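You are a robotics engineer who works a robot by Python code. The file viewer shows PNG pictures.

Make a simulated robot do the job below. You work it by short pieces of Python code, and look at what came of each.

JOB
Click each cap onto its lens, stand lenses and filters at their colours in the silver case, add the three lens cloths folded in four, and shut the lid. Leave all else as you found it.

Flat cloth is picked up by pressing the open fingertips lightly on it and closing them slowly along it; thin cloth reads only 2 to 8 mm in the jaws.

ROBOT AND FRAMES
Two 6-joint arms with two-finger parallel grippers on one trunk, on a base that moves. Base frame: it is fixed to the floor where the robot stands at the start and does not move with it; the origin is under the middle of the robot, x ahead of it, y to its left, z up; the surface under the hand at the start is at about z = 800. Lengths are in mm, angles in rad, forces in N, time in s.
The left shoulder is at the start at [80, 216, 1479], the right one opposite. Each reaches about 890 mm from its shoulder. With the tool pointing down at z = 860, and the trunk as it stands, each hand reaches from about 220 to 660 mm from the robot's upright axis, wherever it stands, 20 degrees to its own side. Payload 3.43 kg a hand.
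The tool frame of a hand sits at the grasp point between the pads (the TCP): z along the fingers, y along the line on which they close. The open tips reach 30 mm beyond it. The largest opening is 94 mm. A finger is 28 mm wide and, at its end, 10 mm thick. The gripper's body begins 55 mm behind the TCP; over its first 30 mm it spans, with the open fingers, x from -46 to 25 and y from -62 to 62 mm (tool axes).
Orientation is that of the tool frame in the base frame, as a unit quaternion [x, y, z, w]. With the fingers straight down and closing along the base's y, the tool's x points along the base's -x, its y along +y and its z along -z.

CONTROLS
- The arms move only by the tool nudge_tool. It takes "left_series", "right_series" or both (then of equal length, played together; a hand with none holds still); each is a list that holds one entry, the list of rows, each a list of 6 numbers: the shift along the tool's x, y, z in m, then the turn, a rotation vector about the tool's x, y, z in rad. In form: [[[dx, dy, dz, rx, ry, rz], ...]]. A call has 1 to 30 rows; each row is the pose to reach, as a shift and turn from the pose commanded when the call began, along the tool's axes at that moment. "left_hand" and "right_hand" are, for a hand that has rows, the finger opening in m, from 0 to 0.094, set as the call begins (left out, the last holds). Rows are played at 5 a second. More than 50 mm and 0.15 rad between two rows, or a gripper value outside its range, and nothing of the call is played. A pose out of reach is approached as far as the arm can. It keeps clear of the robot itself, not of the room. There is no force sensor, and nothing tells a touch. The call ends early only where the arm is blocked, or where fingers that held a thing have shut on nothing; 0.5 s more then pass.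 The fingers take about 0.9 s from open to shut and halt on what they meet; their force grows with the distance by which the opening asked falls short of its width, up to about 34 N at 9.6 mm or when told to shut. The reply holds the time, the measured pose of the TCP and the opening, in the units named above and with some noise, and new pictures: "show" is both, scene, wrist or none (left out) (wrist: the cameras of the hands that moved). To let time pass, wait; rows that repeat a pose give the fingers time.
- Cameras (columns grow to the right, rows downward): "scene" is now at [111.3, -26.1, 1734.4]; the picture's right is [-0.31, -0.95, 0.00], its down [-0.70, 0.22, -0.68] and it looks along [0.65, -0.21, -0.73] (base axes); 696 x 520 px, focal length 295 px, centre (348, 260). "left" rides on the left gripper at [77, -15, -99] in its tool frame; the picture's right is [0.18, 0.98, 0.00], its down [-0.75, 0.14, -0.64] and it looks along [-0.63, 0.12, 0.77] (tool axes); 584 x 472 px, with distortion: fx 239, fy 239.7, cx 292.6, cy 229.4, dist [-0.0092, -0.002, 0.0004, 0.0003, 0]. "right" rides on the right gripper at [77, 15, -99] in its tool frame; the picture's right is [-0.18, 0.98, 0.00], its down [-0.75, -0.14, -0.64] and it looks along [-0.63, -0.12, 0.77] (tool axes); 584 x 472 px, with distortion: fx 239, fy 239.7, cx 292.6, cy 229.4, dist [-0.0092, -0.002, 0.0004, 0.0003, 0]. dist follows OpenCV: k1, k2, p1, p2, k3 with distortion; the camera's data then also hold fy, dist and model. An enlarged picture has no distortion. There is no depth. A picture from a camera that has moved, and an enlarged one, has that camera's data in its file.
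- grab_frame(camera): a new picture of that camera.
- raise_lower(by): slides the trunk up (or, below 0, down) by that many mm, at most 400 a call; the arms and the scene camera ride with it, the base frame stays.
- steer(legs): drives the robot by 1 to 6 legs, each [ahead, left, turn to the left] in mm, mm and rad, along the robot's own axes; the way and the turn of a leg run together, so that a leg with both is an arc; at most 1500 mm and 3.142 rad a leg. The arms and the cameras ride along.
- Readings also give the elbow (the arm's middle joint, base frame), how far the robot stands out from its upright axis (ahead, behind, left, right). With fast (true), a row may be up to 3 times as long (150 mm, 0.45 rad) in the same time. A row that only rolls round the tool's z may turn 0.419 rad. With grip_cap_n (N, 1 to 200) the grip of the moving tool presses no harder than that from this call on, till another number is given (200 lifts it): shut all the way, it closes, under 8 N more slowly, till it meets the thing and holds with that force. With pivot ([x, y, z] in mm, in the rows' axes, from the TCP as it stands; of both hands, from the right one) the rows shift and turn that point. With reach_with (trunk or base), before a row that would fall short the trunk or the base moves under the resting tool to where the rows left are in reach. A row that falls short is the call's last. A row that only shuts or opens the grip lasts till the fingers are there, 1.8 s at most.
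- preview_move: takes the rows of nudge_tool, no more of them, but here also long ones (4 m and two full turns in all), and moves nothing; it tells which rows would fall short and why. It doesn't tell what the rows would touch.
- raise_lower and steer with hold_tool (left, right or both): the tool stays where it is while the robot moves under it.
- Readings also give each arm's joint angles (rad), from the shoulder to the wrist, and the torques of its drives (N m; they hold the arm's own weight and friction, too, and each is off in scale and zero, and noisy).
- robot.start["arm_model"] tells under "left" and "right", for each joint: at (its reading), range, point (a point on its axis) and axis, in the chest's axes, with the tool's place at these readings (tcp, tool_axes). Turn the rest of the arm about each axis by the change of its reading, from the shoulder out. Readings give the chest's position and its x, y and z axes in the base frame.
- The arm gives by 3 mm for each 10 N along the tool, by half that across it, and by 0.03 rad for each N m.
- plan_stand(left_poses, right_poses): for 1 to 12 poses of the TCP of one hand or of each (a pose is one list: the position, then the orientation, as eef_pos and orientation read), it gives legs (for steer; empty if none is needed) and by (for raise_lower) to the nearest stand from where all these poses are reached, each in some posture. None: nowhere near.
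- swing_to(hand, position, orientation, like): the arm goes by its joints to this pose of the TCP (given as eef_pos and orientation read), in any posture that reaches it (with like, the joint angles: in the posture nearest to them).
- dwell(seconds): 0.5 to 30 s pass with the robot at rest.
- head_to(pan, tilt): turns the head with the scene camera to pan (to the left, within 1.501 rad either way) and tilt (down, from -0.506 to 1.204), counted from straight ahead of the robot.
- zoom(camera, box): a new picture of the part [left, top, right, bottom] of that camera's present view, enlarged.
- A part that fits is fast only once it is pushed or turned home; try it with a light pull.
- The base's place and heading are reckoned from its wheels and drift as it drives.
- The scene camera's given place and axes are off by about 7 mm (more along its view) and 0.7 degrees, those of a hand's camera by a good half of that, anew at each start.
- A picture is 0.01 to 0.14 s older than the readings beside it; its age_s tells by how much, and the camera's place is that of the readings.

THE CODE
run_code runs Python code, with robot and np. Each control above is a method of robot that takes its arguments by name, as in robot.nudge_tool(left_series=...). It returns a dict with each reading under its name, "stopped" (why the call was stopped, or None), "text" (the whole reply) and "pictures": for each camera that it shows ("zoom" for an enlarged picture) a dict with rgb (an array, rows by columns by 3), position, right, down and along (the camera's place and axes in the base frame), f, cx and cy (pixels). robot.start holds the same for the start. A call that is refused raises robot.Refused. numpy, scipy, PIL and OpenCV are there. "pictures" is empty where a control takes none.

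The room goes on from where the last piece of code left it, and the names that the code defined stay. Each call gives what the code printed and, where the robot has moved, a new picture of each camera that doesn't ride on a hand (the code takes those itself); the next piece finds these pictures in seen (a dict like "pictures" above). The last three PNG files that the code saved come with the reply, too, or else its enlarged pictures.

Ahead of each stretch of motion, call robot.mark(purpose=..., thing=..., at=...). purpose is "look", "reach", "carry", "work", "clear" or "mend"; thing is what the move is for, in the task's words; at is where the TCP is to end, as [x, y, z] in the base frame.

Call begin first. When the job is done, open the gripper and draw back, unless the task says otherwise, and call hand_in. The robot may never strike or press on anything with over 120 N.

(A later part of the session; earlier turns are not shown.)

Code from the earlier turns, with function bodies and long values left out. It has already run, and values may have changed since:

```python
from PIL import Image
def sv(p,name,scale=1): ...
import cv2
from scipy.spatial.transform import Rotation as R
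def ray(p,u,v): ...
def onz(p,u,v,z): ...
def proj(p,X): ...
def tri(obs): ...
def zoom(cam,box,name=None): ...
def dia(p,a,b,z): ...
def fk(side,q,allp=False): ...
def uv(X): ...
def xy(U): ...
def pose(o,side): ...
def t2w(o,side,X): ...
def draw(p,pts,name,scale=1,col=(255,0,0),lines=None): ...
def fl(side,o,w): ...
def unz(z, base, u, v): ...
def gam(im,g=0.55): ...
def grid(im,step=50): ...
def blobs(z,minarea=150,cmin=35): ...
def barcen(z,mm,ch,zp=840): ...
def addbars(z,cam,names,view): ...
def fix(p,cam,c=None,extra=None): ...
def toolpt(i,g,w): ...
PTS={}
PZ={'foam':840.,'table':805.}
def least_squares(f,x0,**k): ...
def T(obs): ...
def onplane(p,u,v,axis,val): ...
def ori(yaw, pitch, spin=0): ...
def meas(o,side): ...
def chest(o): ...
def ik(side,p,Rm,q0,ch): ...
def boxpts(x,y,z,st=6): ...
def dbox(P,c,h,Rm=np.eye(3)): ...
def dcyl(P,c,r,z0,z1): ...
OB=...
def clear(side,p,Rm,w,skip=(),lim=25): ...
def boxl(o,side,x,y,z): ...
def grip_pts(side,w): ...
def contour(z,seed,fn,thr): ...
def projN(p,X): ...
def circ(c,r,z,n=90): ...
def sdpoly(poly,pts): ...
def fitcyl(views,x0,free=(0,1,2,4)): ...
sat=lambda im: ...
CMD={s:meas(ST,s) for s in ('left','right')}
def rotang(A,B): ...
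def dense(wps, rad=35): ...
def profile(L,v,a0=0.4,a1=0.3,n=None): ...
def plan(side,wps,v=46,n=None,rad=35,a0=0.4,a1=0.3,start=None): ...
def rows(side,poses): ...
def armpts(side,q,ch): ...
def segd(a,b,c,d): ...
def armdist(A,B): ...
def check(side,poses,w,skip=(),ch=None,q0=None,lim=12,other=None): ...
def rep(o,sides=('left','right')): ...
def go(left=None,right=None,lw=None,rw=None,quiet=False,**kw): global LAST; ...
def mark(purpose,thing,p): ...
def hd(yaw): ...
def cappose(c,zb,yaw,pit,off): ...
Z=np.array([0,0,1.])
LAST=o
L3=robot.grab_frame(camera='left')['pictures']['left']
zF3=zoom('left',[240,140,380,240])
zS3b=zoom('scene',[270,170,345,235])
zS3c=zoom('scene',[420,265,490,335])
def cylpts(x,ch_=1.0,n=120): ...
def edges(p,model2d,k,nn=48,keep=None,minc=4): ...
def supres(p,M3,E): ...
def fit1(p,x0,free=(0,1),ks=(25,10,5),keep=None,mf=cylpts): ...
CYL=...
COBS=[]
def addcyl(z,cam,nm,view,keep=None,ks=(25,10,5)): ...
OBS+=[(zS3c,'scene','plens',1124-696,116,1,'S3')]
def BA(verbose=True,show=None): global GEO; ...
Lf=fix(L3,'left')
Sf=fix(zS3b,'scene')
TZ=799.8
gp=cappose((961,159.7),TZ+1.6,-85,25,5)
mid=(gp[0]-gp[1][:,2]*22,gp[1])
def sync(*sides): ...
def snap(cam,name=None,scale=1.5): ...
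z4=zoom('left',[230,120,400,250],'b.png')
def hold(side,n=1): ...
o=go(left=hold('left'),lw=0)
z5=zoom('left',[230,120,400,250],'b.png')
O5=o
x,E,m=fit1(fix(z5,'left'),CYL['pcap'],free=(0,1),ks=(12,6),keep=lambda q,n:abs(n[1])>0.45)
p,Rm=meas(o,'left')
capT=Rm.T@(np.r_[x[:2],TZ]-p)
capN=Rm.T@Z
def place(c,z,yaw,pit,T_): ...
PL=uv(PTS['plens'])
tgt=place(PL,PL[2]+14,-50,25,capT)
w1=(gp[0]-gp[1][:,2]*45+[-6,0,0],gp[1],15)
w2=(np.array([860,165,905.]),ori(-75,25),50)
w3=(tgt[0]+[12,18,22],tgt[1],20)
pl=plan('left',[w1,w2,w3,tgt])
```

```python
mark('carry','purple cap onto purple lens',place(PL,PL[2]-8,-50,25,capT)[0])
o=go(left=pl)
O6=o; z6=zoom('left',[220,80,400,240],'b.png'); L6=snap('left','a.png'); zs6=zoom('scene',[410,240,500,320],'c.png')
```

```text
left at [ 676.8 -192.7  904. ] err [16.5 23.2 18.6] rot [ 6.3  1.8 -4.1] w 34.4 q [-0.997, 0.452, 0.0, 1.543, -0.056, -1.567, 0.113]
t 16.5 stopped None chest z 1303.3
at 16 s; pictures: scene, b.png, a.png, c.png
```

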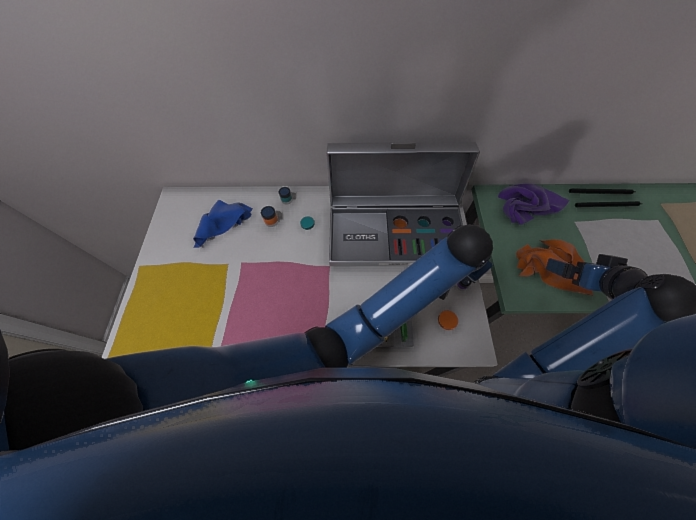

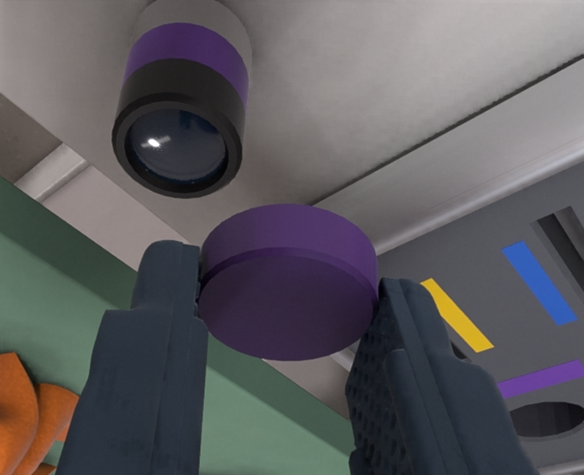

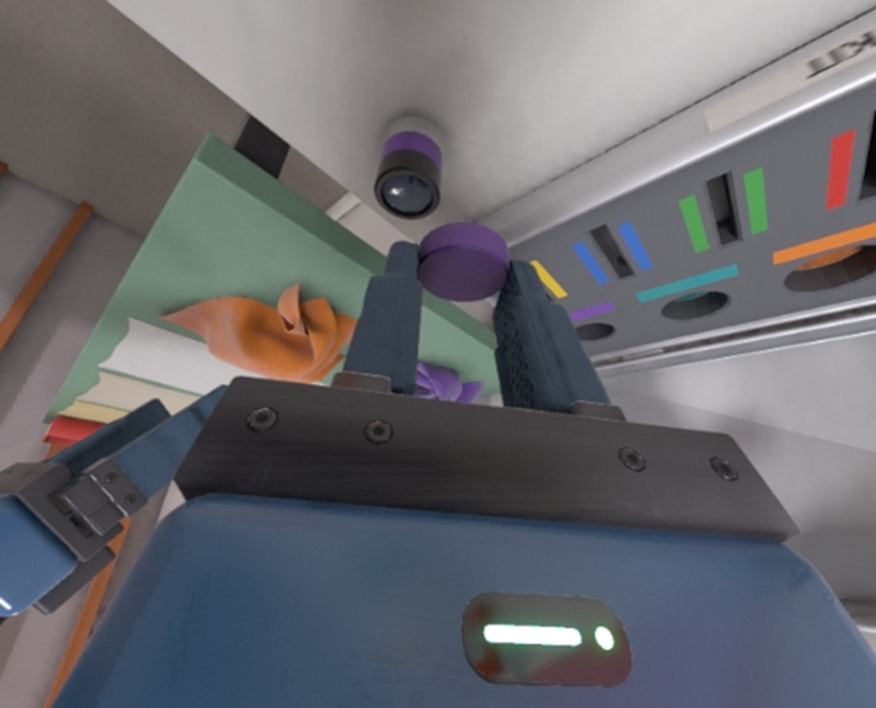

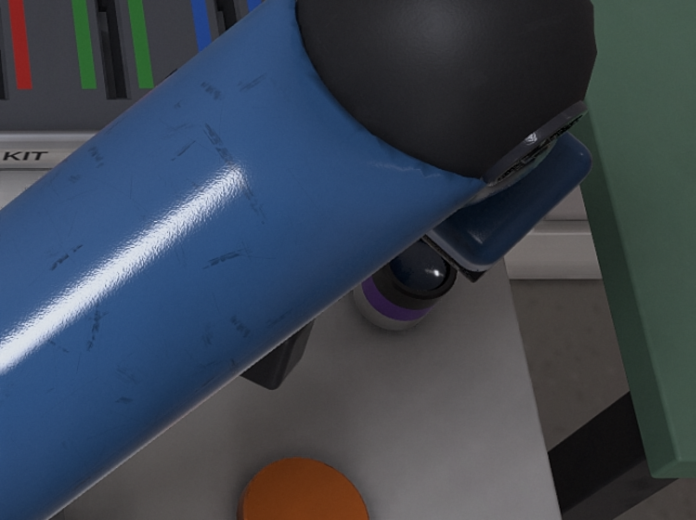

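```python
print(O6['text'])
g=robot.grab_frame(camera='left'); print(g['text']); print(L6['position'],z6['position'])
print(robot.preview_move(left_series=[[[0,0,0,0,0,0]]])['text'])
print([np.round(p[0],1).tolist() for p in pl])
```

```text
clock: 16.5
left_eef_pos: [587.3, -387.6, 904.0]
left_orientation: [0.545, 0.811, -0.118, 0.178]
left_gripper_width: 34.4
left_joint angles: [-0.997, 0.452, 0.0, 1.543, -0.056, -1.567, 0.113]
left_joint torques: [0.39, 16.22, -0.24, 7.22, 0.22, 0.42, -0.04]
left_elbow: [475.0, -15.0, 994.0]
left hand out of reach, approached as far as the arm can: row 14 (row 14: the arm would meet the robot's body; short by 22.0 mm and 0.017 rad)
right_eef_pos: [487.5, -620.2, 925.1]
right_orientation: [0.224, 0.919, -0.076, 0.316]
right_gripper_width: 94.0
right_joint angles: [1.009, 0.03, 0.0, 2.126, 0.48, -1.667, -0.674]
right_joint torques: [-0.6, 8.94, -0.85, 8.03, 0.59, 0.6, -0.09]
right_elbow: [304.0, -286.0, 942.0]
left joints allow a turn about the tool's z of: [2.967, -2.793]
trunk travel left (down, up): [-635.0, 205.0]
robot x, y, heading: [280.8, -9.3, -0.308]
stands out: [440.0, 400.0, 330.0, 580.0]
chest position: [283.3, -9.8, 1303.3]
chest axes: [[0.9516, -0.3074, -0.0004], [0.3074, 0.9516, -0.0005], [0.0005, 0.0003, 1.0]]
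head pan, tilt: [0.0, 1.1]
taken
[ 531.6 -291.   961.8] [ 531.6 -291.   961.8]
every row is in reach
[[957.5, 172.1, 850.6], [944.5, 181.6, 877.3], [903.1, 173.6, 891.2], [866.7, 156.9, 901.2], [839.9, 125.9, 905.2], [819.2, 86.1, 905.5], [798.5, 46.2, 905.8], [777.9, 6.3, 906.1], [757.2, -33.7, 906.3], [736.6, -73.6, 906.6], [715.9, -113.5, 906.8], [695.2, -153.4, 907.1], [676.7, -189.2, 907.0], [665.5, -208.0, 895.0], [660.2, -215.9, 885.4]]
at 16 s; pictures: scene
```

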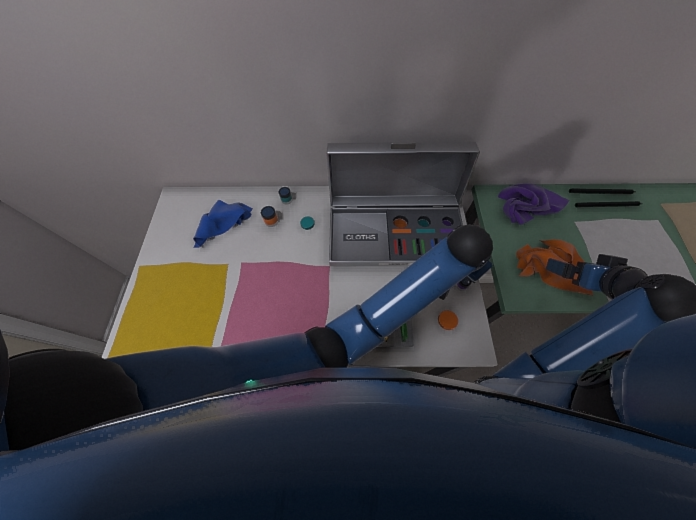

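```python
sync('left')
def prev(left=None,right=None):
    a={}
    if left is not None: a['left_series']=[rows('left',left)]
    if right is not None: a['right_series']=[rows('right',right)]
    t=robot.preview_move(**a)['text']; return t
_go=go
def go(left=None,right=None,force=False,**kw):
    if left is not None and right is not None:
        n=max(len(left),len(right)); left=left+[left[-1]]*(n-len(left)); right=right+[right[-1]]*(n-len(right))
    t=prev(left,right)
    if 'every row is in reach' not in t and not force: raise RuntimeError(t)
    o=_go(left=left,right=right,**kw)
    for ln in o['text'].split('\n'):
        if any(k in ln for k in ('short','reach','blocked','back','nothing')): print('!!',ln)
    return o
z6b=zoom('left',[230,60,330,160]); F6=fix(z6b,'left')
def lenspts(x): return cylpts(x,0.8)
x,E,m=fit1(F6,[PL[0],PL[1],15,TZ,PL[2]],free=(0,1,2,4),ks=(15,8,4)); print(x,len(E),m)
def show(p,M3,E,name,scale=1.5):
    im=cv2.resize(gam(p['rgb'],0.75),None,fx=scale,fy=scale,interpolation=cv2.INTER_CUBIC)
    for q in projN(p,M3): cv2.circle(im,tuple(int(v*16) for v in (q+.5)*scale-.5),10,(255,0,0),-1,cv2.LINE_AA,4)
    if E is not None:
        for q in E[:,:2]: cv2.circle(im,tuple(int(v*16) for v in (q+.5)*scale-.5),24,(0,255,0),-1,cv2.LINE_AA,4)
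    Image.fromarray(im).save(name)
show(F6,lenspts(x),E,'a.png')
CYL['plens_']=x.copy(); COBS.append((z6b,'left','plens_',E,'L6'))
x2,E2,m2=fit1(fix(zS3c,'scene'),x,free=(0,1),ks=(8,4)); print(x2,m2); COBS.append((zS3c,'scene','plens_',E2,'S3'))
z6c=zoom('left',[345,70,584,230],'b.png')
bl,_=blobs(z6c,cmin=28)
for k,b in enumerate(bl): print(k,b[1],b[2],b[3],uv(onz(fix(z6c,'left'),*b[1],826.5)))
for yaw in (-70,-80,-90):
    tg=place(x,x[4]-8,yaw,25,capT); print(yaw,prev(left=[tg]))
```

```text
[ 665.  -218.5   15.   799.8  834.3] 46 0.15
[ 665.4 -220.1   15.   799.8  834.3] 0.11
0 [519.5 148.5] 4277 [  1 197 166] [766.3 -72.5 826.5]
1 [381.3 200.7] 2897 [ 61 138 122] [766.5 -99.2 826.5]
2 [280.7 238.7] 2229 [ 61 139 121] [ 766.7 -123.   826.5]
3 [497.2 268.3] 4067 [ 11 202 183] [819.3 -73.9 826.5]
4 [186.1 274.3] 1895 [111 183 156] [ 767.  -149.7  826.5]
5 [114.8 301.1] 1556 [111 185 153] [ 767.1 -173.5  826.5]
6 [499.8 291.8] 1436 [ 12 193 111] [834.3 -72.6 826.5]
7 [ 49.2 329.2] 1118 [ 23 203 178] [ 769.3 -200.   826.5]
8 [271.8 333.2] 2942 [ 92 170 114] [ 819.3 -134.   826.5]
9 [274.7 353. ] 211 [ 93 151  64] [ 834.7 -135.5  826.5]
10 [117.3 377.9] 1085 [133 144 126] [ 819.5 -192.   826.5]
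-70 every row is in reach
-80 every row is in reach
-90 every row is in reach
at 16 s; pictures: scene, a.png, b.png
```

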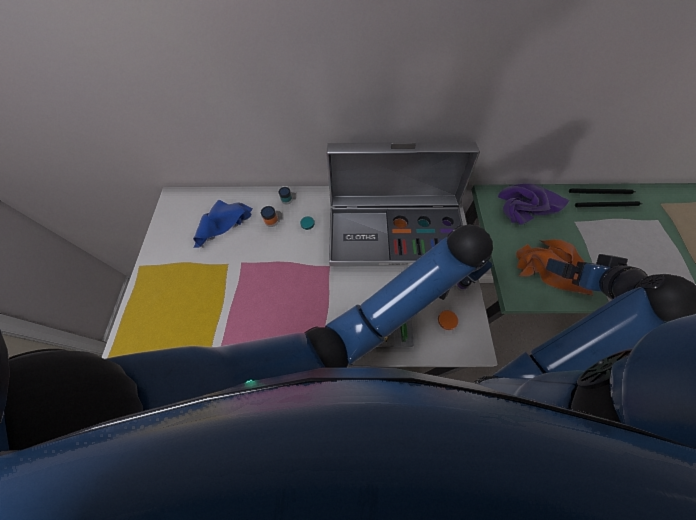

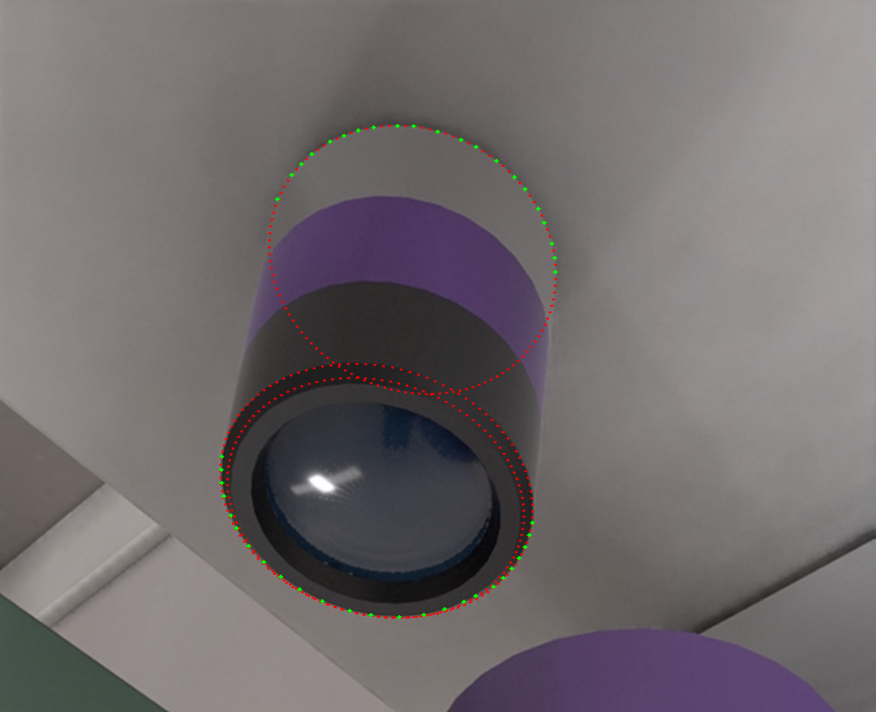

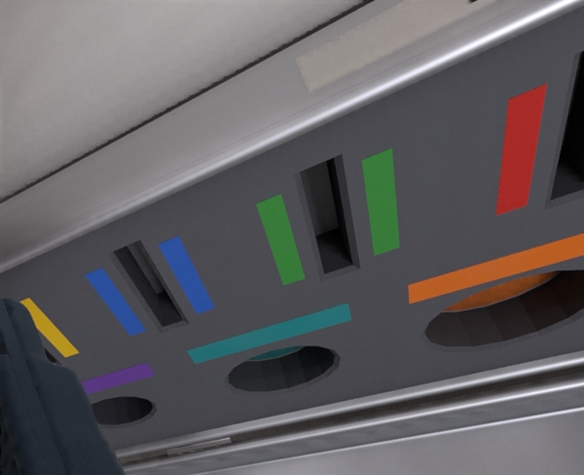

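```python
bl,chh=blobs(z6c,cmin=28)
for nm,k in dict(r2=0,g1=1,g2=2,b1=4,b2=5,T=8).items():
    c=barcen(z6c,bl[k][4],chh,826.5); OBS.append((z6c,'left',nm,c[0],c[1],0.7,'L6'))
OBS[:]=[o for o in OBS if o[2] not in ('plens',)]
BA(show=['r1','y2','olens'])
TZ=PZ['table']
def capfit(side,o,z,r,h,T0,N0,free=(0,1,2),keep=lambda q,n:abs(n[1])>0.4,name=None,ks=(10,5)):
    p,Rm=meas(o,side); F=fix(z,side)
    N0=N0/np.linalg.norm(N0); e1=np.cross([0,1,0],N0); e1/=np.linalg.norm(e1); e2=np.cross(N0,e1); B=np.c_[e1,e2,N0]
    M=cylpts([0,0,r,0,h])
    def mf(x):
        Bq=B@R.from_rotvec([x[3]/50,x[4]/50,0]).as_matrix(); return p+(x[:3]+M@Bq.T)@Rm.T
    x,E,m=fit1(F,np.r_[T0,0,0],free=free,ks=ks,keep=keep,mf=mf)
    if name: show(F,mf(x),E,name)
    return x[:3],B@R.from_rotvec([x[3]/50,x[4]/50,0]).as_matrix()[:,2],m
rc=CYL['pcap'][2]; hc=CYL['pcap'][4]-TZ
print(rc,hc,'at grasp',capfit('left',O5,z5,rc,hc,capT,capN),'now',capfit('left',O6,z6,rc,hc,capT,capN,name='a.png'))
x=CYL['plens_']; tg=place(x,x[4]+8,-78,25,capT)
pl=plan('left',[(tg[0]+[2,4,8],ori(-72,25),10),tg],v=40); check('left',pl,36,('table',)); print(prev(left=pl))
```

```text
tres left t++ [3.  0.7]
  tres left t+- [-5.4 -1.9]
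  tres left t++ [-3.3 -2.5]
  tres left t-+ [-3.8 -2.9]
status 2 15 rms 0.45622204767925956
scene [-2.1  0.6  2.5] [-1.4 -9.8  2.3] +- [1.1 0.9 1.2] [1.  1.1 1.1]
left [-5.7  1.8  2.1] [ 0.  -9.1  7.3] +- [0.2 0.4 0.7] [1.9 1.3 0.8]
right [-1.2 -2.3  2.2] [-4.5  4.5  1.8] +- [0.2 0.4 0.7] [2.1 1.3 0.9]
geo [ 13.9   1.1  30.   24.  -63.4  22.2  40.4] planes {'foam': (825.3, 0.8), 'table': (799.3, 0.6)}
r1 [771.5 -49.3 825.3] [0.4 0.4 0.8]
y2 [ 771.3 -226.1  825.3] [0.5 0.4 0.8]
olens [877.  310.6 849.8] [1.7 1.3 2.3]
ocap [ 570.6 -167.3   23.7  799.3  811.5] [0.6 0.6 0.2 0.6 1.7]
pcap [961.  159.6  17.9 799.3 810.3] [0.5 0.5 0.1 0.6 0.7]
plens_ [ 665.7 -219.7   15.1  799.3  833.9] [0.5 0.5 0.1 0.6 0.7]
tcap [866.8 203.2  21.  799.3 810.2] [0.4 0.5 0.1 0.6 0.7]
{'L2': [0.1, 0.2, 0.6, -1.6, 0.6, -0.4], 'L3': [-0.2, -0.1, -0.1, 0.3, -0.5, -0.1], 'L6': [-0.2, 0.3, 0.0, -1.1, -1.1, 1.2], 'R2': [-0.1, -0.2, -0.1, 1.1, 0.3, -0.7]}
17.942202345003853 11.007640409616101 at grasp (array([ 9.9,  1.2, 34.3]), array([-0.4, -0. , -0.9]), 0.3) now (array([10. ,  0.3, 34.3]), array([-0.4, -0. , -0.9]), 0.29)
left rows 6 ik err 0.0 elbow [1.41, 1.53] wrist [-1.56, -1.48] maxstep 0.12 arms 125 {'finger-plens': (7.0, 5)}
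every row is in reach
at 16 s; pictures: scene, a.png
```

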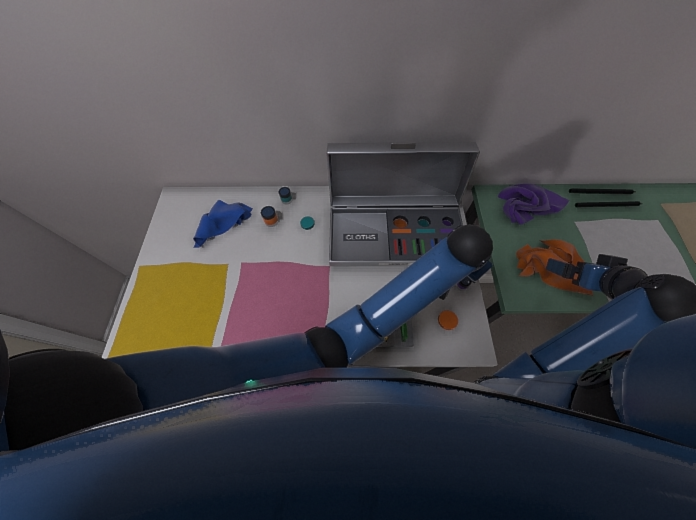

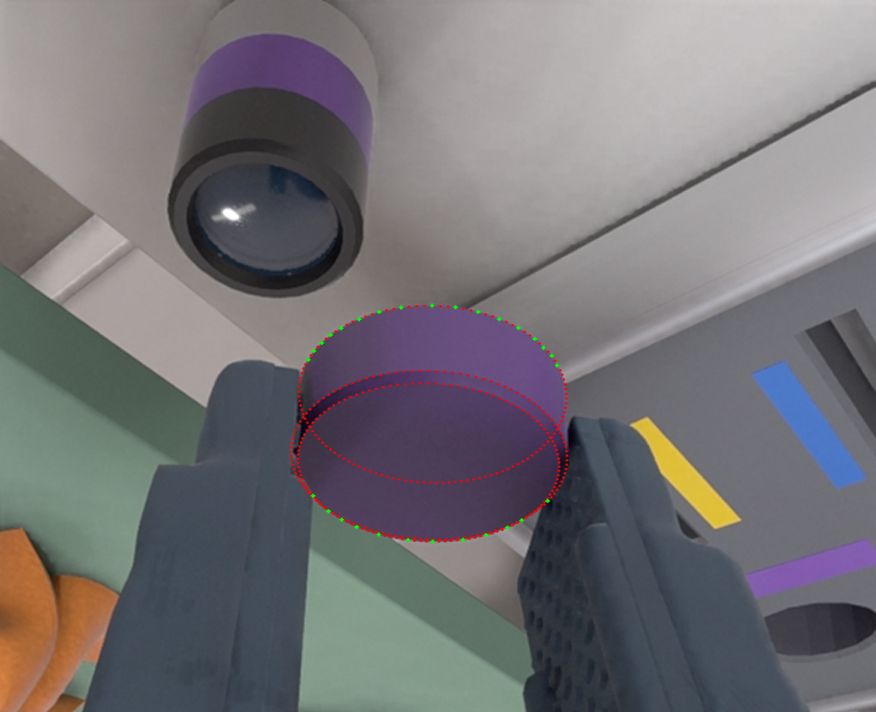

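```python
capT=np.array([10,0.3,34.3]); tg=place(x,x[4]+6,-78,25,capT)
pl=plan('left',[(tg[0]+[2,4,8],ori(-72,25),10),tg],v=40)
o=go(left=pl); O7=o
z7=zoom('left',[240,80,380,220]); F7=fix(z7,'left')
def lensfit(F,x0,name=None,keep=None,ks=(10,5,3)):
    # fit the visible foot and flanks of a standing lens
    x,E,m=fit1(F,x0,free=(0,1),ks=ks,keep=keep or (lambda q,n:n[1]<0.25))
    if name: show(F,cylpts(x),E,name)
    return x,len(E),m
xl=lensfit(F7,CYL['plens_'],'a.png'); print(xl)
cT,cN,m=capfit('left',o,z7,rc,hc,capT,capN,name='b.png'); p,Rm=meas(o,'left'); print(cT,m,'cap bottom',p+Rm@cT,'normal',Rm@cN*1000)
```

```text
left at [ 664.1 -215.2  875.3] err [-0.2 -0.8  0.1] rot [-1.5 -1.4 -6.1] w 34.4 q [-0.956, 0.475, 0.0, 1.412, 0.169, -1.48, -0.386]
t 18.0 stopped None chest z 1303.3
(array([ 666. , -219.4,   15.1,  799.3,  833.9]), 24, 0.12)
[10.   0.8 34.1] 0.39 cap bottom [ 666.  -220.3  840.2] normal [  -2.9    7.7 1000. ]
at 18 s; pictures: scene, a.png, b.png
```

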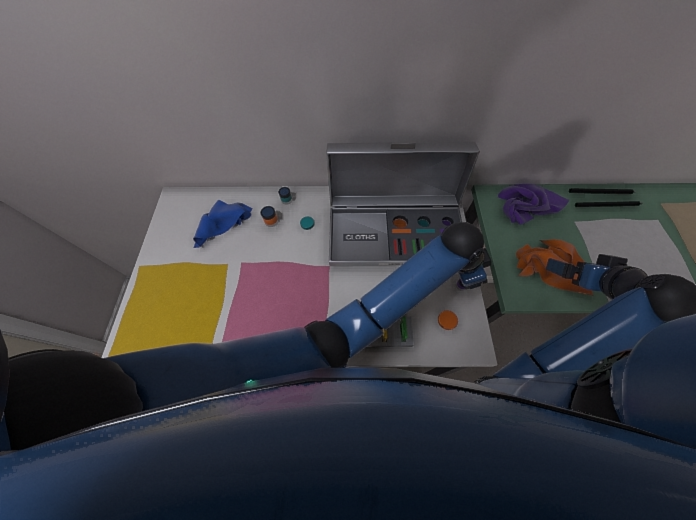

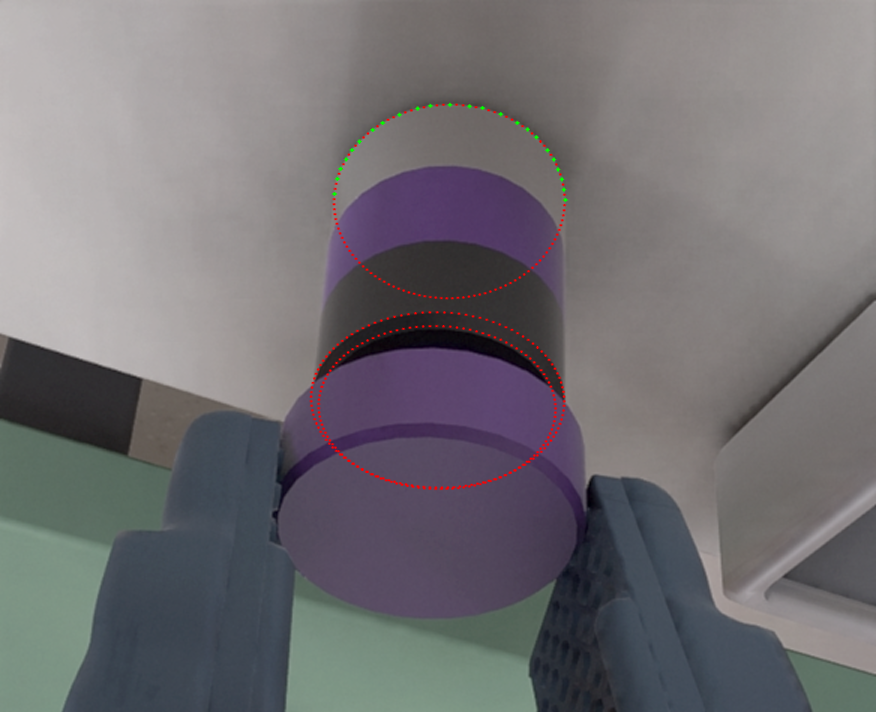

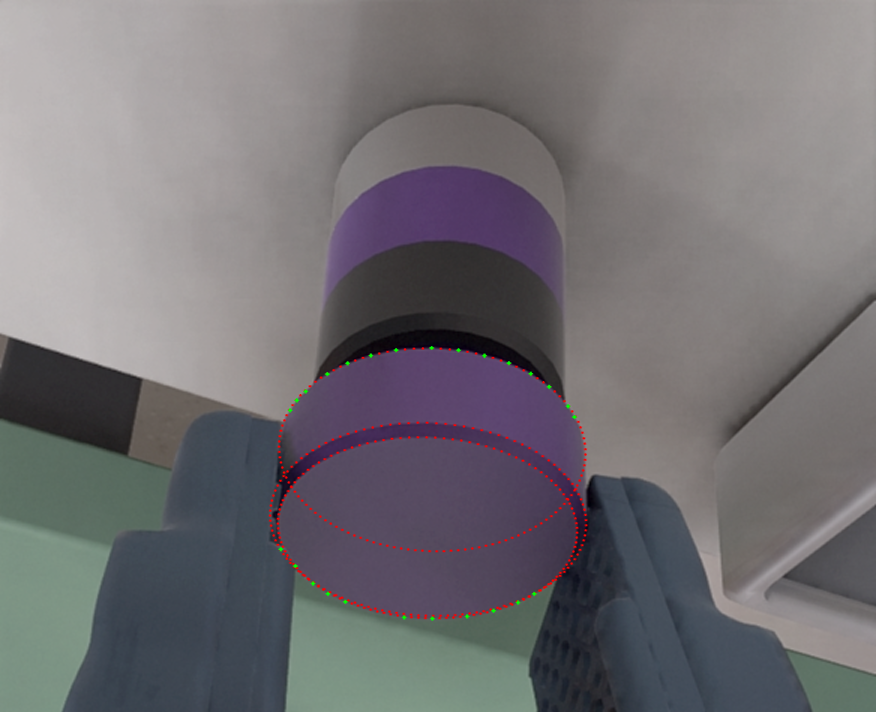

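```python
def jac(side,q):
    p0,R0_=fk(side,q); J=[]
    for i in (0,1,3,4,5,6):
        qq=np.array(q,float); qq[i]+=1e-5; p1,R1=fk(side,qq); J.append(np.r_[(p1-p0)/1e-5/1000,R.from_matrix(R1@R0_.T).as_rotvec()/1e-5])
    return np.array(J).T
def force(o,o0,side):
    d=(np.array(o[side+'_joint torques'])-np.array(o0[side+'_joint torques']))[[0,1,3,4,5,6]]
    J=jac(side,o[side+'_joint angles'])[:3]; W=np.array([1,1,1,2,2,0.0])
    return np.linalg.lstsq(J.T*W[:,None],d*W,rcond=None)[0],d
def line(side,ds):
    p,Rm=CMD[side]; return [(p+np.array(d,float),Rm) for d in ds]
mark('work','press purple cap home',tg[0]-14*Z)
dxy=np.r_[xl[0][:2]-(p+Rm@cT)[:2],0]; fw=hd(-78)*0.24
pl=line('left',[dxy-3*Z,dxy-7*Z,dxy-11*Z,dxy-14.3*Z,dxy-17*Z+2.7*fw,dxy-20*Z+5.7*fw])
o=go(left=pl); print(force(o,O7,'left'))
z8=zoom('left',[240,80,380,220]); F8=fix(z8,'left'); xl2=lensfit(F8,CYL['plens_'],'a.png'); print(xl2)
cT2,cN2,m=capfit('left',o,z8,rc,hc,cT,capN,name='b.png'); p,Rm=meas(o,'left'); print(cT2,m,'cap bottom',p+Rm@cT2)
```

```text
left at [ 664.4 -214.3  865.1] err [-0.2  0.6  9.9] rot [-9.5 -5.8 -2.8] w 34.4 q [-0.955, 0.469, 0.0, 1.382, 0.169, -1.438, -0.391]
t 19.5 stopped None chest z 1303.5
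(array([  1.3,  -4.5, -18.8]), array([-1. , -9.5, -6.4, -0.6, -0.6,  0.1]))
(array([ 666.7, -220.3,   15.1,  799.3,  833.9]), 24, 0.07)
[ 9.9  0.9 34.4] 0.46 cap bottom [ 666.7 -219.9  829.8]
at 19 s; pictures: scene, a.png, b.png
```

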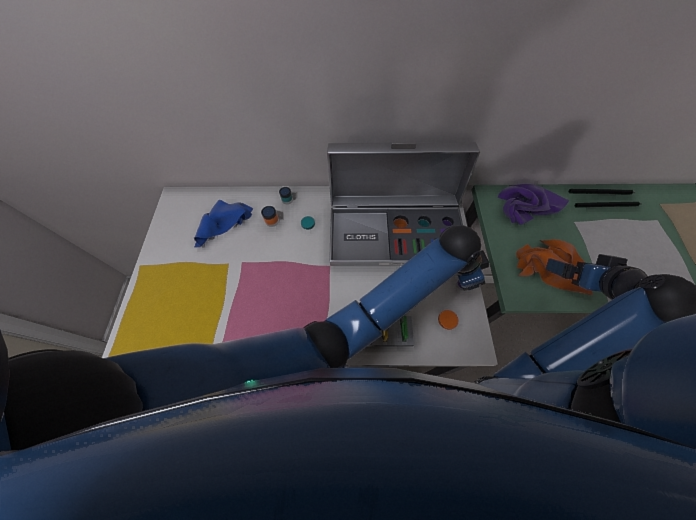

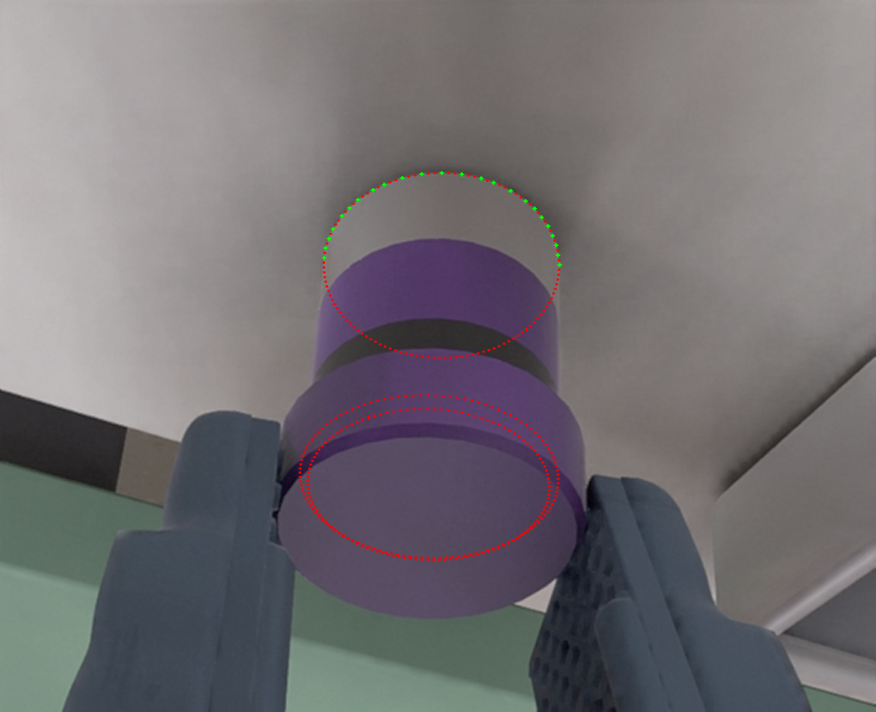

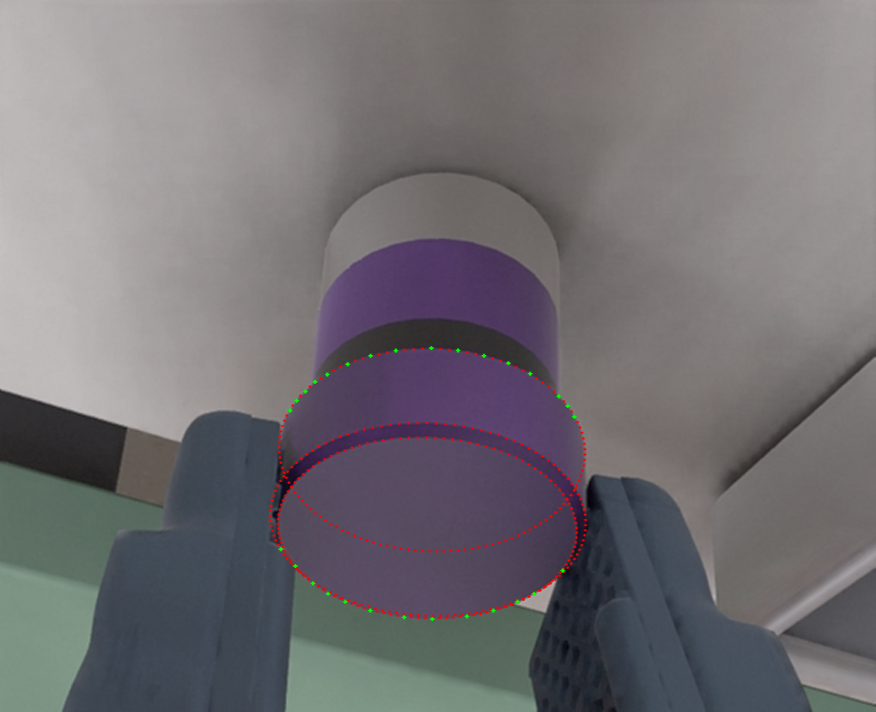

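```python
pl=line('left',[-2.5*Z+2.5*fw,-5*Z+5*fw,-7*Z+7*fw])
o=go(left=pl); print(force(o,O7,'left'))
z8=zoom('left',[240,80,380,220]); F8=fix(z8,'left'); xl2=lensfit(F8,CYL['plens_'],'a.png'); print(xl2)
cT2,cN2,m=capfit('left',o,z8,rc,hc,cT,capN); p,Rm=meas(o,'left'); print(cT2,m,'cap bottom',p+Rm@cT2)
```

```text
left at [ 664.4 -214.3  864.1] err [-0.5  2.2 15.9] rot [-13.2  -8.2  -2.4] w 34.4 q [-0.955, 0.469, 0.0, 1.375, 0.169, -1.431, -0.393]
t 20.2 stopped None chest z 1303.5
(array([  3.5, -10.6, -30.9]), array([ -1.9, -14.4,  -9.8,  -0.7,  -0.2,  -0. ]))
(array([ 667. , -220.7,   15.1,  799.3,  833.9]), 24, 0.09)
[ 9.5  1.1 35.3] 0.41 cap bottom [ 667.1 -220.7  828.2]
at 20 s; pictures: scene, a.png
```

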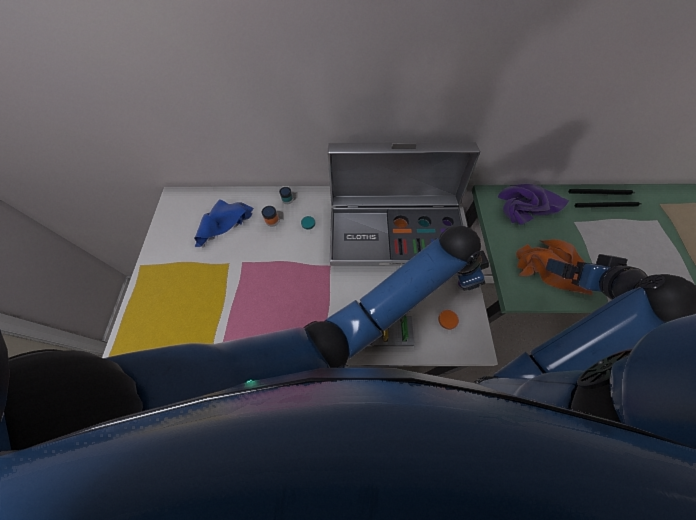

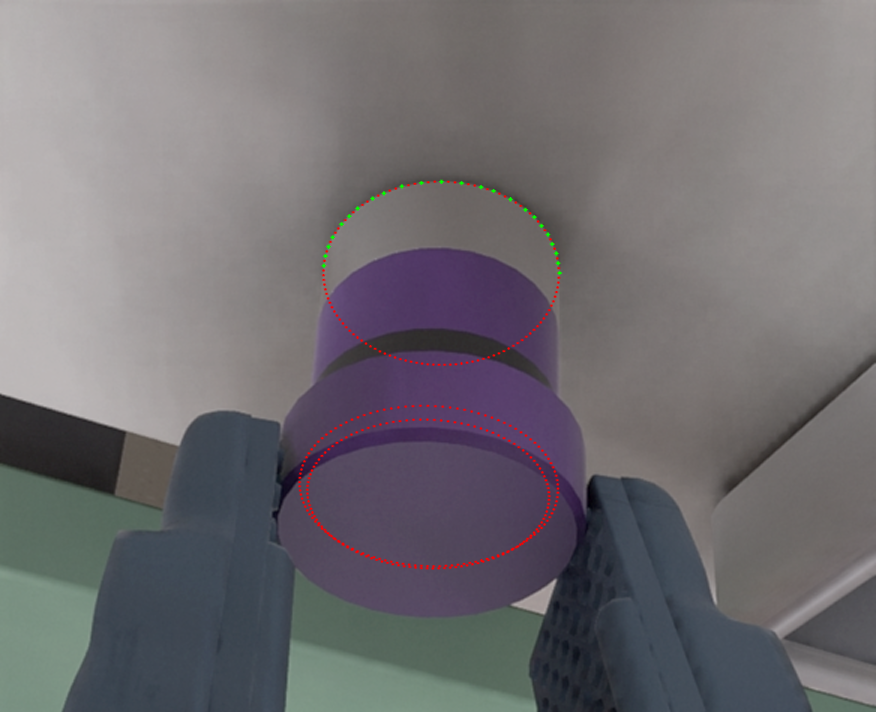

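```python
pl=line('left',[-3*Z,-6*Z,-8*Z])
o=go(left=pl); print(force(o,O7,'left'))
z8=zoom('left',[240,80,380,220]); F8=fix(z8,'left'); xl2=lensfit(F8,CYL['plens_'],'a.png'); print(xl2)
cT2,cN2,m=capfit('left',o,z8,rc,hc,cT,capN); p,Rm=meas(o,'left'); print(cT2,m,'cap bottom',p+Rm@cT2)
```

```text
left at [ 664.4 -214.6  863.5] err [-0.5  1.9 23.3] rot [-20.4 -15.8  -1.2] w 34.8 q [-0.955, 0.468, 0.0, 1.372, 0.168, -1.417, -0.393]
t 20.9 stopped None chest z 1303.6
(array([  4.3, -11.9, -42.5]), array([ -1.8, -20.8, -14.2,  -0.9,  -1. ,  -0. ]))
(array([ 667. , -221. ,   15.1,  799.3,  833.9]), 24, 0.12)
[ 9.3  1.  35.2] 0.84 cap bottom [ 667.3 -221.4  827.9]
at 21 s; pictures: scene, a.png
```

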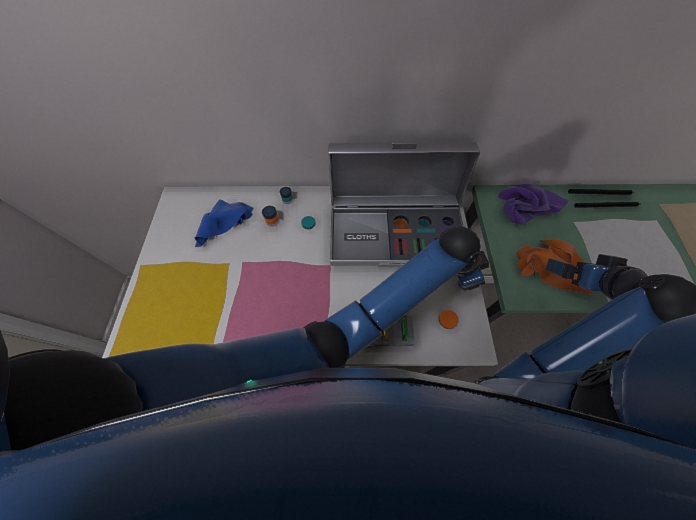

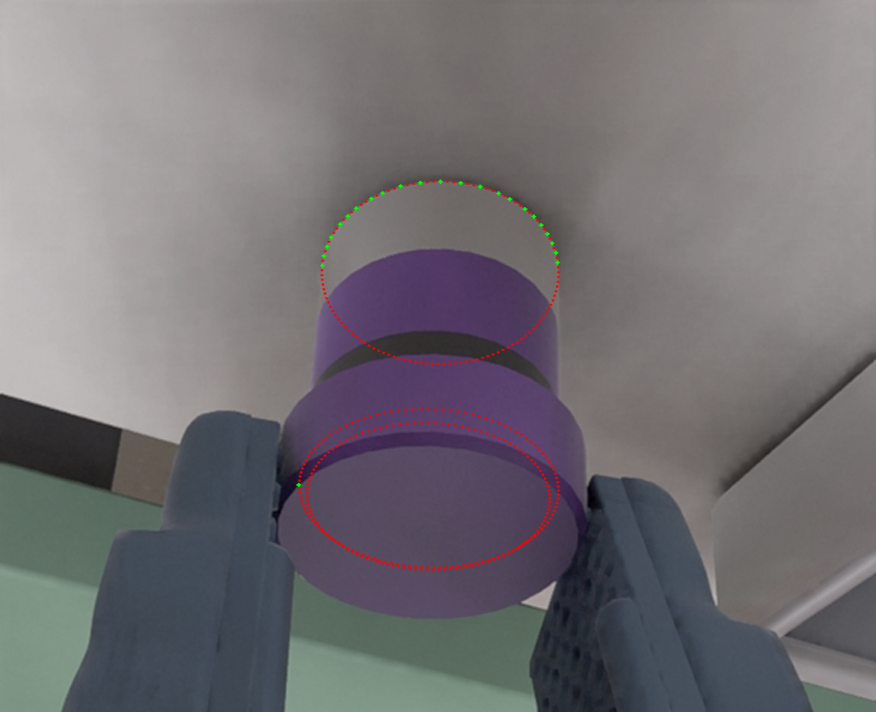

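```python
cT2,cN2,m=capfit('left',o,z8,rc,hc,cT,capN,free=(0,1,2,4)); print(cT2,m,'cap bottom',p+Rm@cT2,'normal',Rm@cN2*1000)
p,Rm=meas(LAST,'left'); d=p-CMD['left'][0]; print(d)
mark('work','light pull on purple cap',p+6*Z)
pl=line('left',[d*0.4,d*0.85,d+2*Z,d+6*Z])
o=go(left=pl); print(force(o,O7,'left'))
z9=zoom('left',[240,80,380,220]); F9=fix(z9,'left'); p,Rm=meas(o,'left')
cT2,cN2,m=capfit('left',o,z9,rc,hc,cT,capN,free=(0,1,2,4)); print(cT2,m,'cap bottom',p+Rm@cT2,'normal',Rm@cN2*1000)
show(F9,cylpts(xl2[0]),None,'a.png')
```

```text
[ 9.9  0.9 34.1] 0.54 cap bottom [ 666.9 -220.5  828.6] normal [-13.1   6.9 999.9]
[-0.5  1.9 23.3]
left at [ 664.6 -214.8  869.7] err [ 0.2 -0.2  0.2] rot [-1.8 -1.2 -4.8] w 34.8 q [-0.956, 0.471, 0.0, 1.4, 0.169, -1.464, -0.387]
t 22.1 stopped None chest z 1303.2
(array([-0.1, -0.5,  0.4]), array([-0.4,  0.3,  0.2, -0.1,  0.1,  0.1]))
[ 3.9  2.3 42.3] 0.55 cap bottom [ 669.8 -228.4  829.8] normal [-45.2 213.  976. ]
at 22 s; pictures: scene, a.png
```

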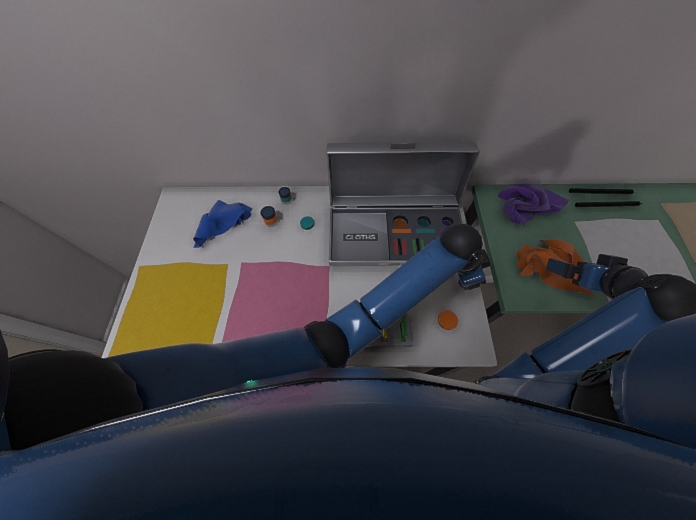

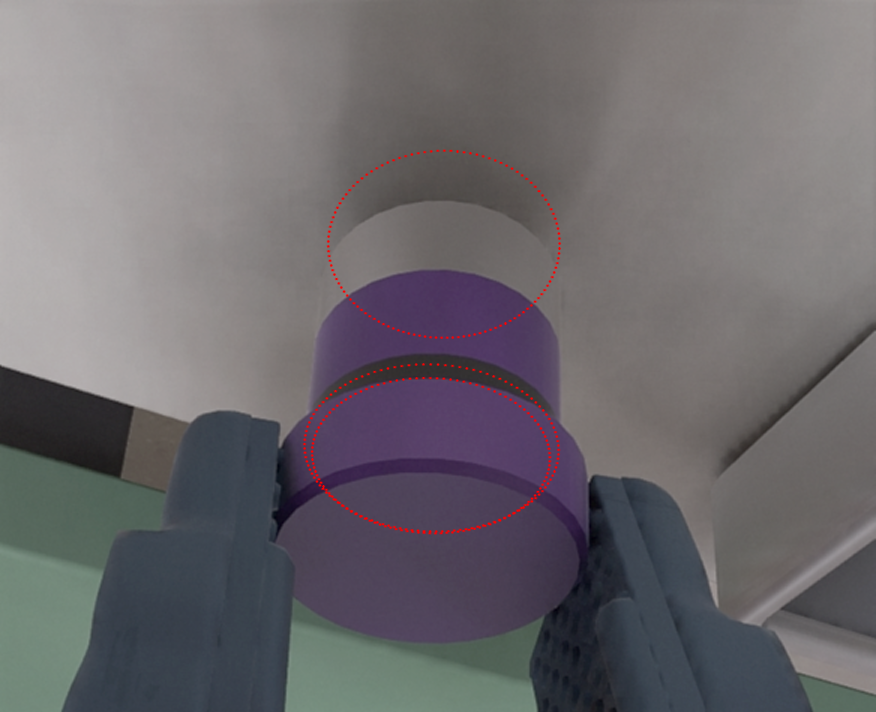

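```python
cT2,cN2,m=capfit('left',o,z9,rc,hc,cT+3.5*capN,capN,free=(0,1,2),ks=(8,4),name='a.png'); print(cT2,m,'cap bottom',p+Rm@cT2)
xx,E,m=fit1(F9,np.r_[(p+Rm@cT2)[:2],15.1,808,842],free=(3,),ks=(25,8,4),keep=lambda q,n:n[1]<-0.6); print(xx,m,len(E))
show(F9,cylpts(xx),E,'b.png')
```

```text
[ 8.1  1.1 31.1] 0.68 cap bottom [ 666.8 -220.3  838.1]
[ 666.8 -220.3   15.1  808.6  842. ] 0.42 14
at 22 s; pictures: a.png, b.png
```

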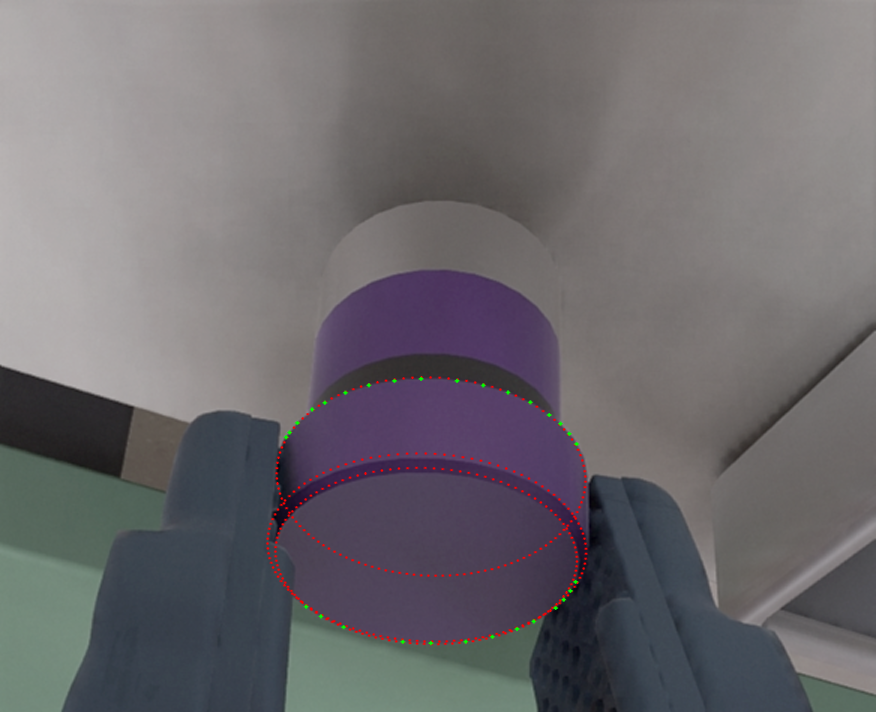

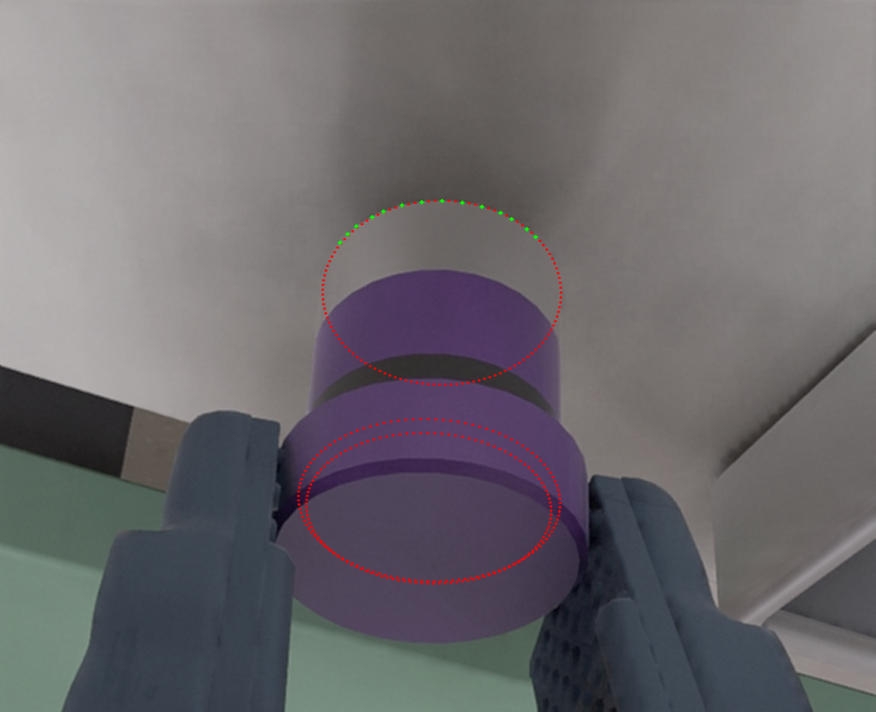

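```python
OC=CYL['ocap']
for pit in (15,20,25):
  for yaw in (-90,-105,-120,-135,-150):
    g=cappose(OC,TZ+1.5,yaw,pit,5); hi=(g[0]+45*Z,g[1])
    t=prev(left=[hi,g]); print(pit,yaw,t[:110].replace('\n',' | '),clear('left',*g,60,('table',),20))
```

```text
15 -90 left hand would fall short: row 1, 2 (row 1: the arm would meet the robot's body; short by 67.0 mm and 0.175 r {}
15 -105 left hand would fall short: row 1, 2 (row 1: the arm would meet the robot's body; short by 53.0 mm and 0.244 r {}
15 -120 left hand would fall short: row 1, 2 (row 1: the arm would meet the robot's body; short by 36.0 mm and 0.262 r {}
15 -135 left hand would fall short: row 1, 2 (row 1: the arm would meet the robot's body; short by 23.0 mm and 0.209 r {}
15 -150 left hand would fall short: row 1, 2 (row 1: the arm would meet the robot's body; short by 16.0 mm and 0.192 r {}
20 -90 left hand would fall short: row 1, 2 (row 1: the arm would meet the robot's body; short by 59.0 mm and 0.122 r {}
20 -105 left hand would fall short: row 1, 2 (row 1: the arm would meet the robot's body; short by 32.0 mm and 0.14 ra {}
20 -120 every row is in reach {}
20 -135 every row is in reach {}
20 -150 every row is in reach {}
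25 -90 left hand would fall short: row 1, 2 (row 1: the arm would meet the robot's body; short by 46.0 mm and 0.087 r {'cam-rack': 16.6}
25 -105 every row is in reach {'cam-rack': 16.6}
25 -120 every row is in reach {}
25 -135 every row is in reach {}
25 -150 every row is in reach {}
at 22 s; pictures: scene
```

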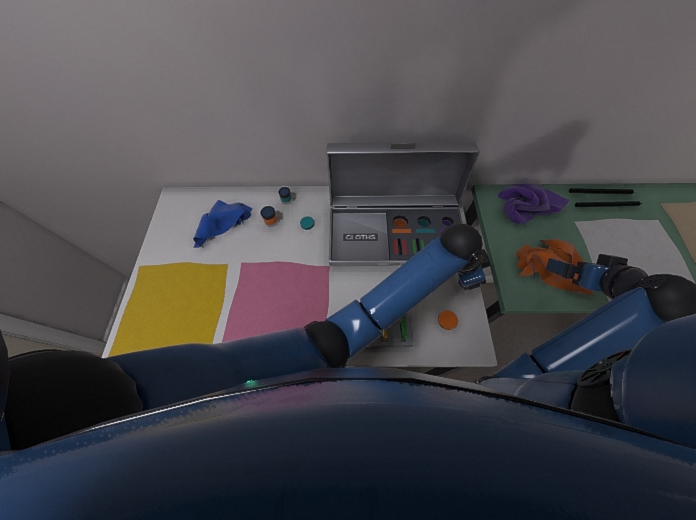

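```python
mark('carry','purple lens back on the table',CMD['left'][0]-9.5*Z)
o=go(left=line('left',[-5*Z,-8.5*Z,-9.7*Z]),quiet=True)
mark('clear','purple lens',CMD['left'][0]+25*Z)
o=go(left=hold('left'),lw=58,quiet=True)
OB['plens']=lambda P:dcyl(P,np.array([667,-220]),18,800,840)
gO=cappose(OC,TZ+1.5,-120,25,5); p0,R0_=CMD['left']
pre=(gO[0]+24*Z,gO[1])
pl=plan('left',[(p0+24*Z+[-2,10,0],R0_,10),(np.array([600,-165,890.]),ori(-115,25),25),pre],v=42)
check('left',pl,58,('table',)); print(prev(left=pl))
mark('reach','orange cap',gO[0])
o=go(left=pl); O10=o
z10=zoom('left',[220,60,400,220]); F=fix(z10,'left')
x,E,m=fit1(F,OC,free=(0,1),ks=(15,8,4)); print(x,m,len(E)); show(F,cylpts(x),E,'a.png'); snap('left','b.png')
zs=zoom('scene',[420,250,500,320],'c.png')
```

```text
left rows 9 ik err 0.0 elbow [1.44, 1.61] wrist [-1.75, -1.49] maxstep 0.11 arms 98 {'finger-plens': (11.2, 0)}
every row is in reach
left at [ 572.4 -163.4  857.9] err [-0.7 -0.4 -0. ] rot [-3.1  0.1 -5.4] w 57.6 q [-0.958, 0.319, 0.0, 1.597, 0.398, -1.707, -1.038]
t 26.1 stopped None chest z 1303.3
[ 571.9 -167.    23.7  799.3  811.5] 0.71 25
at 26 s; pictures: scene, a.png, b.png, c.png
```

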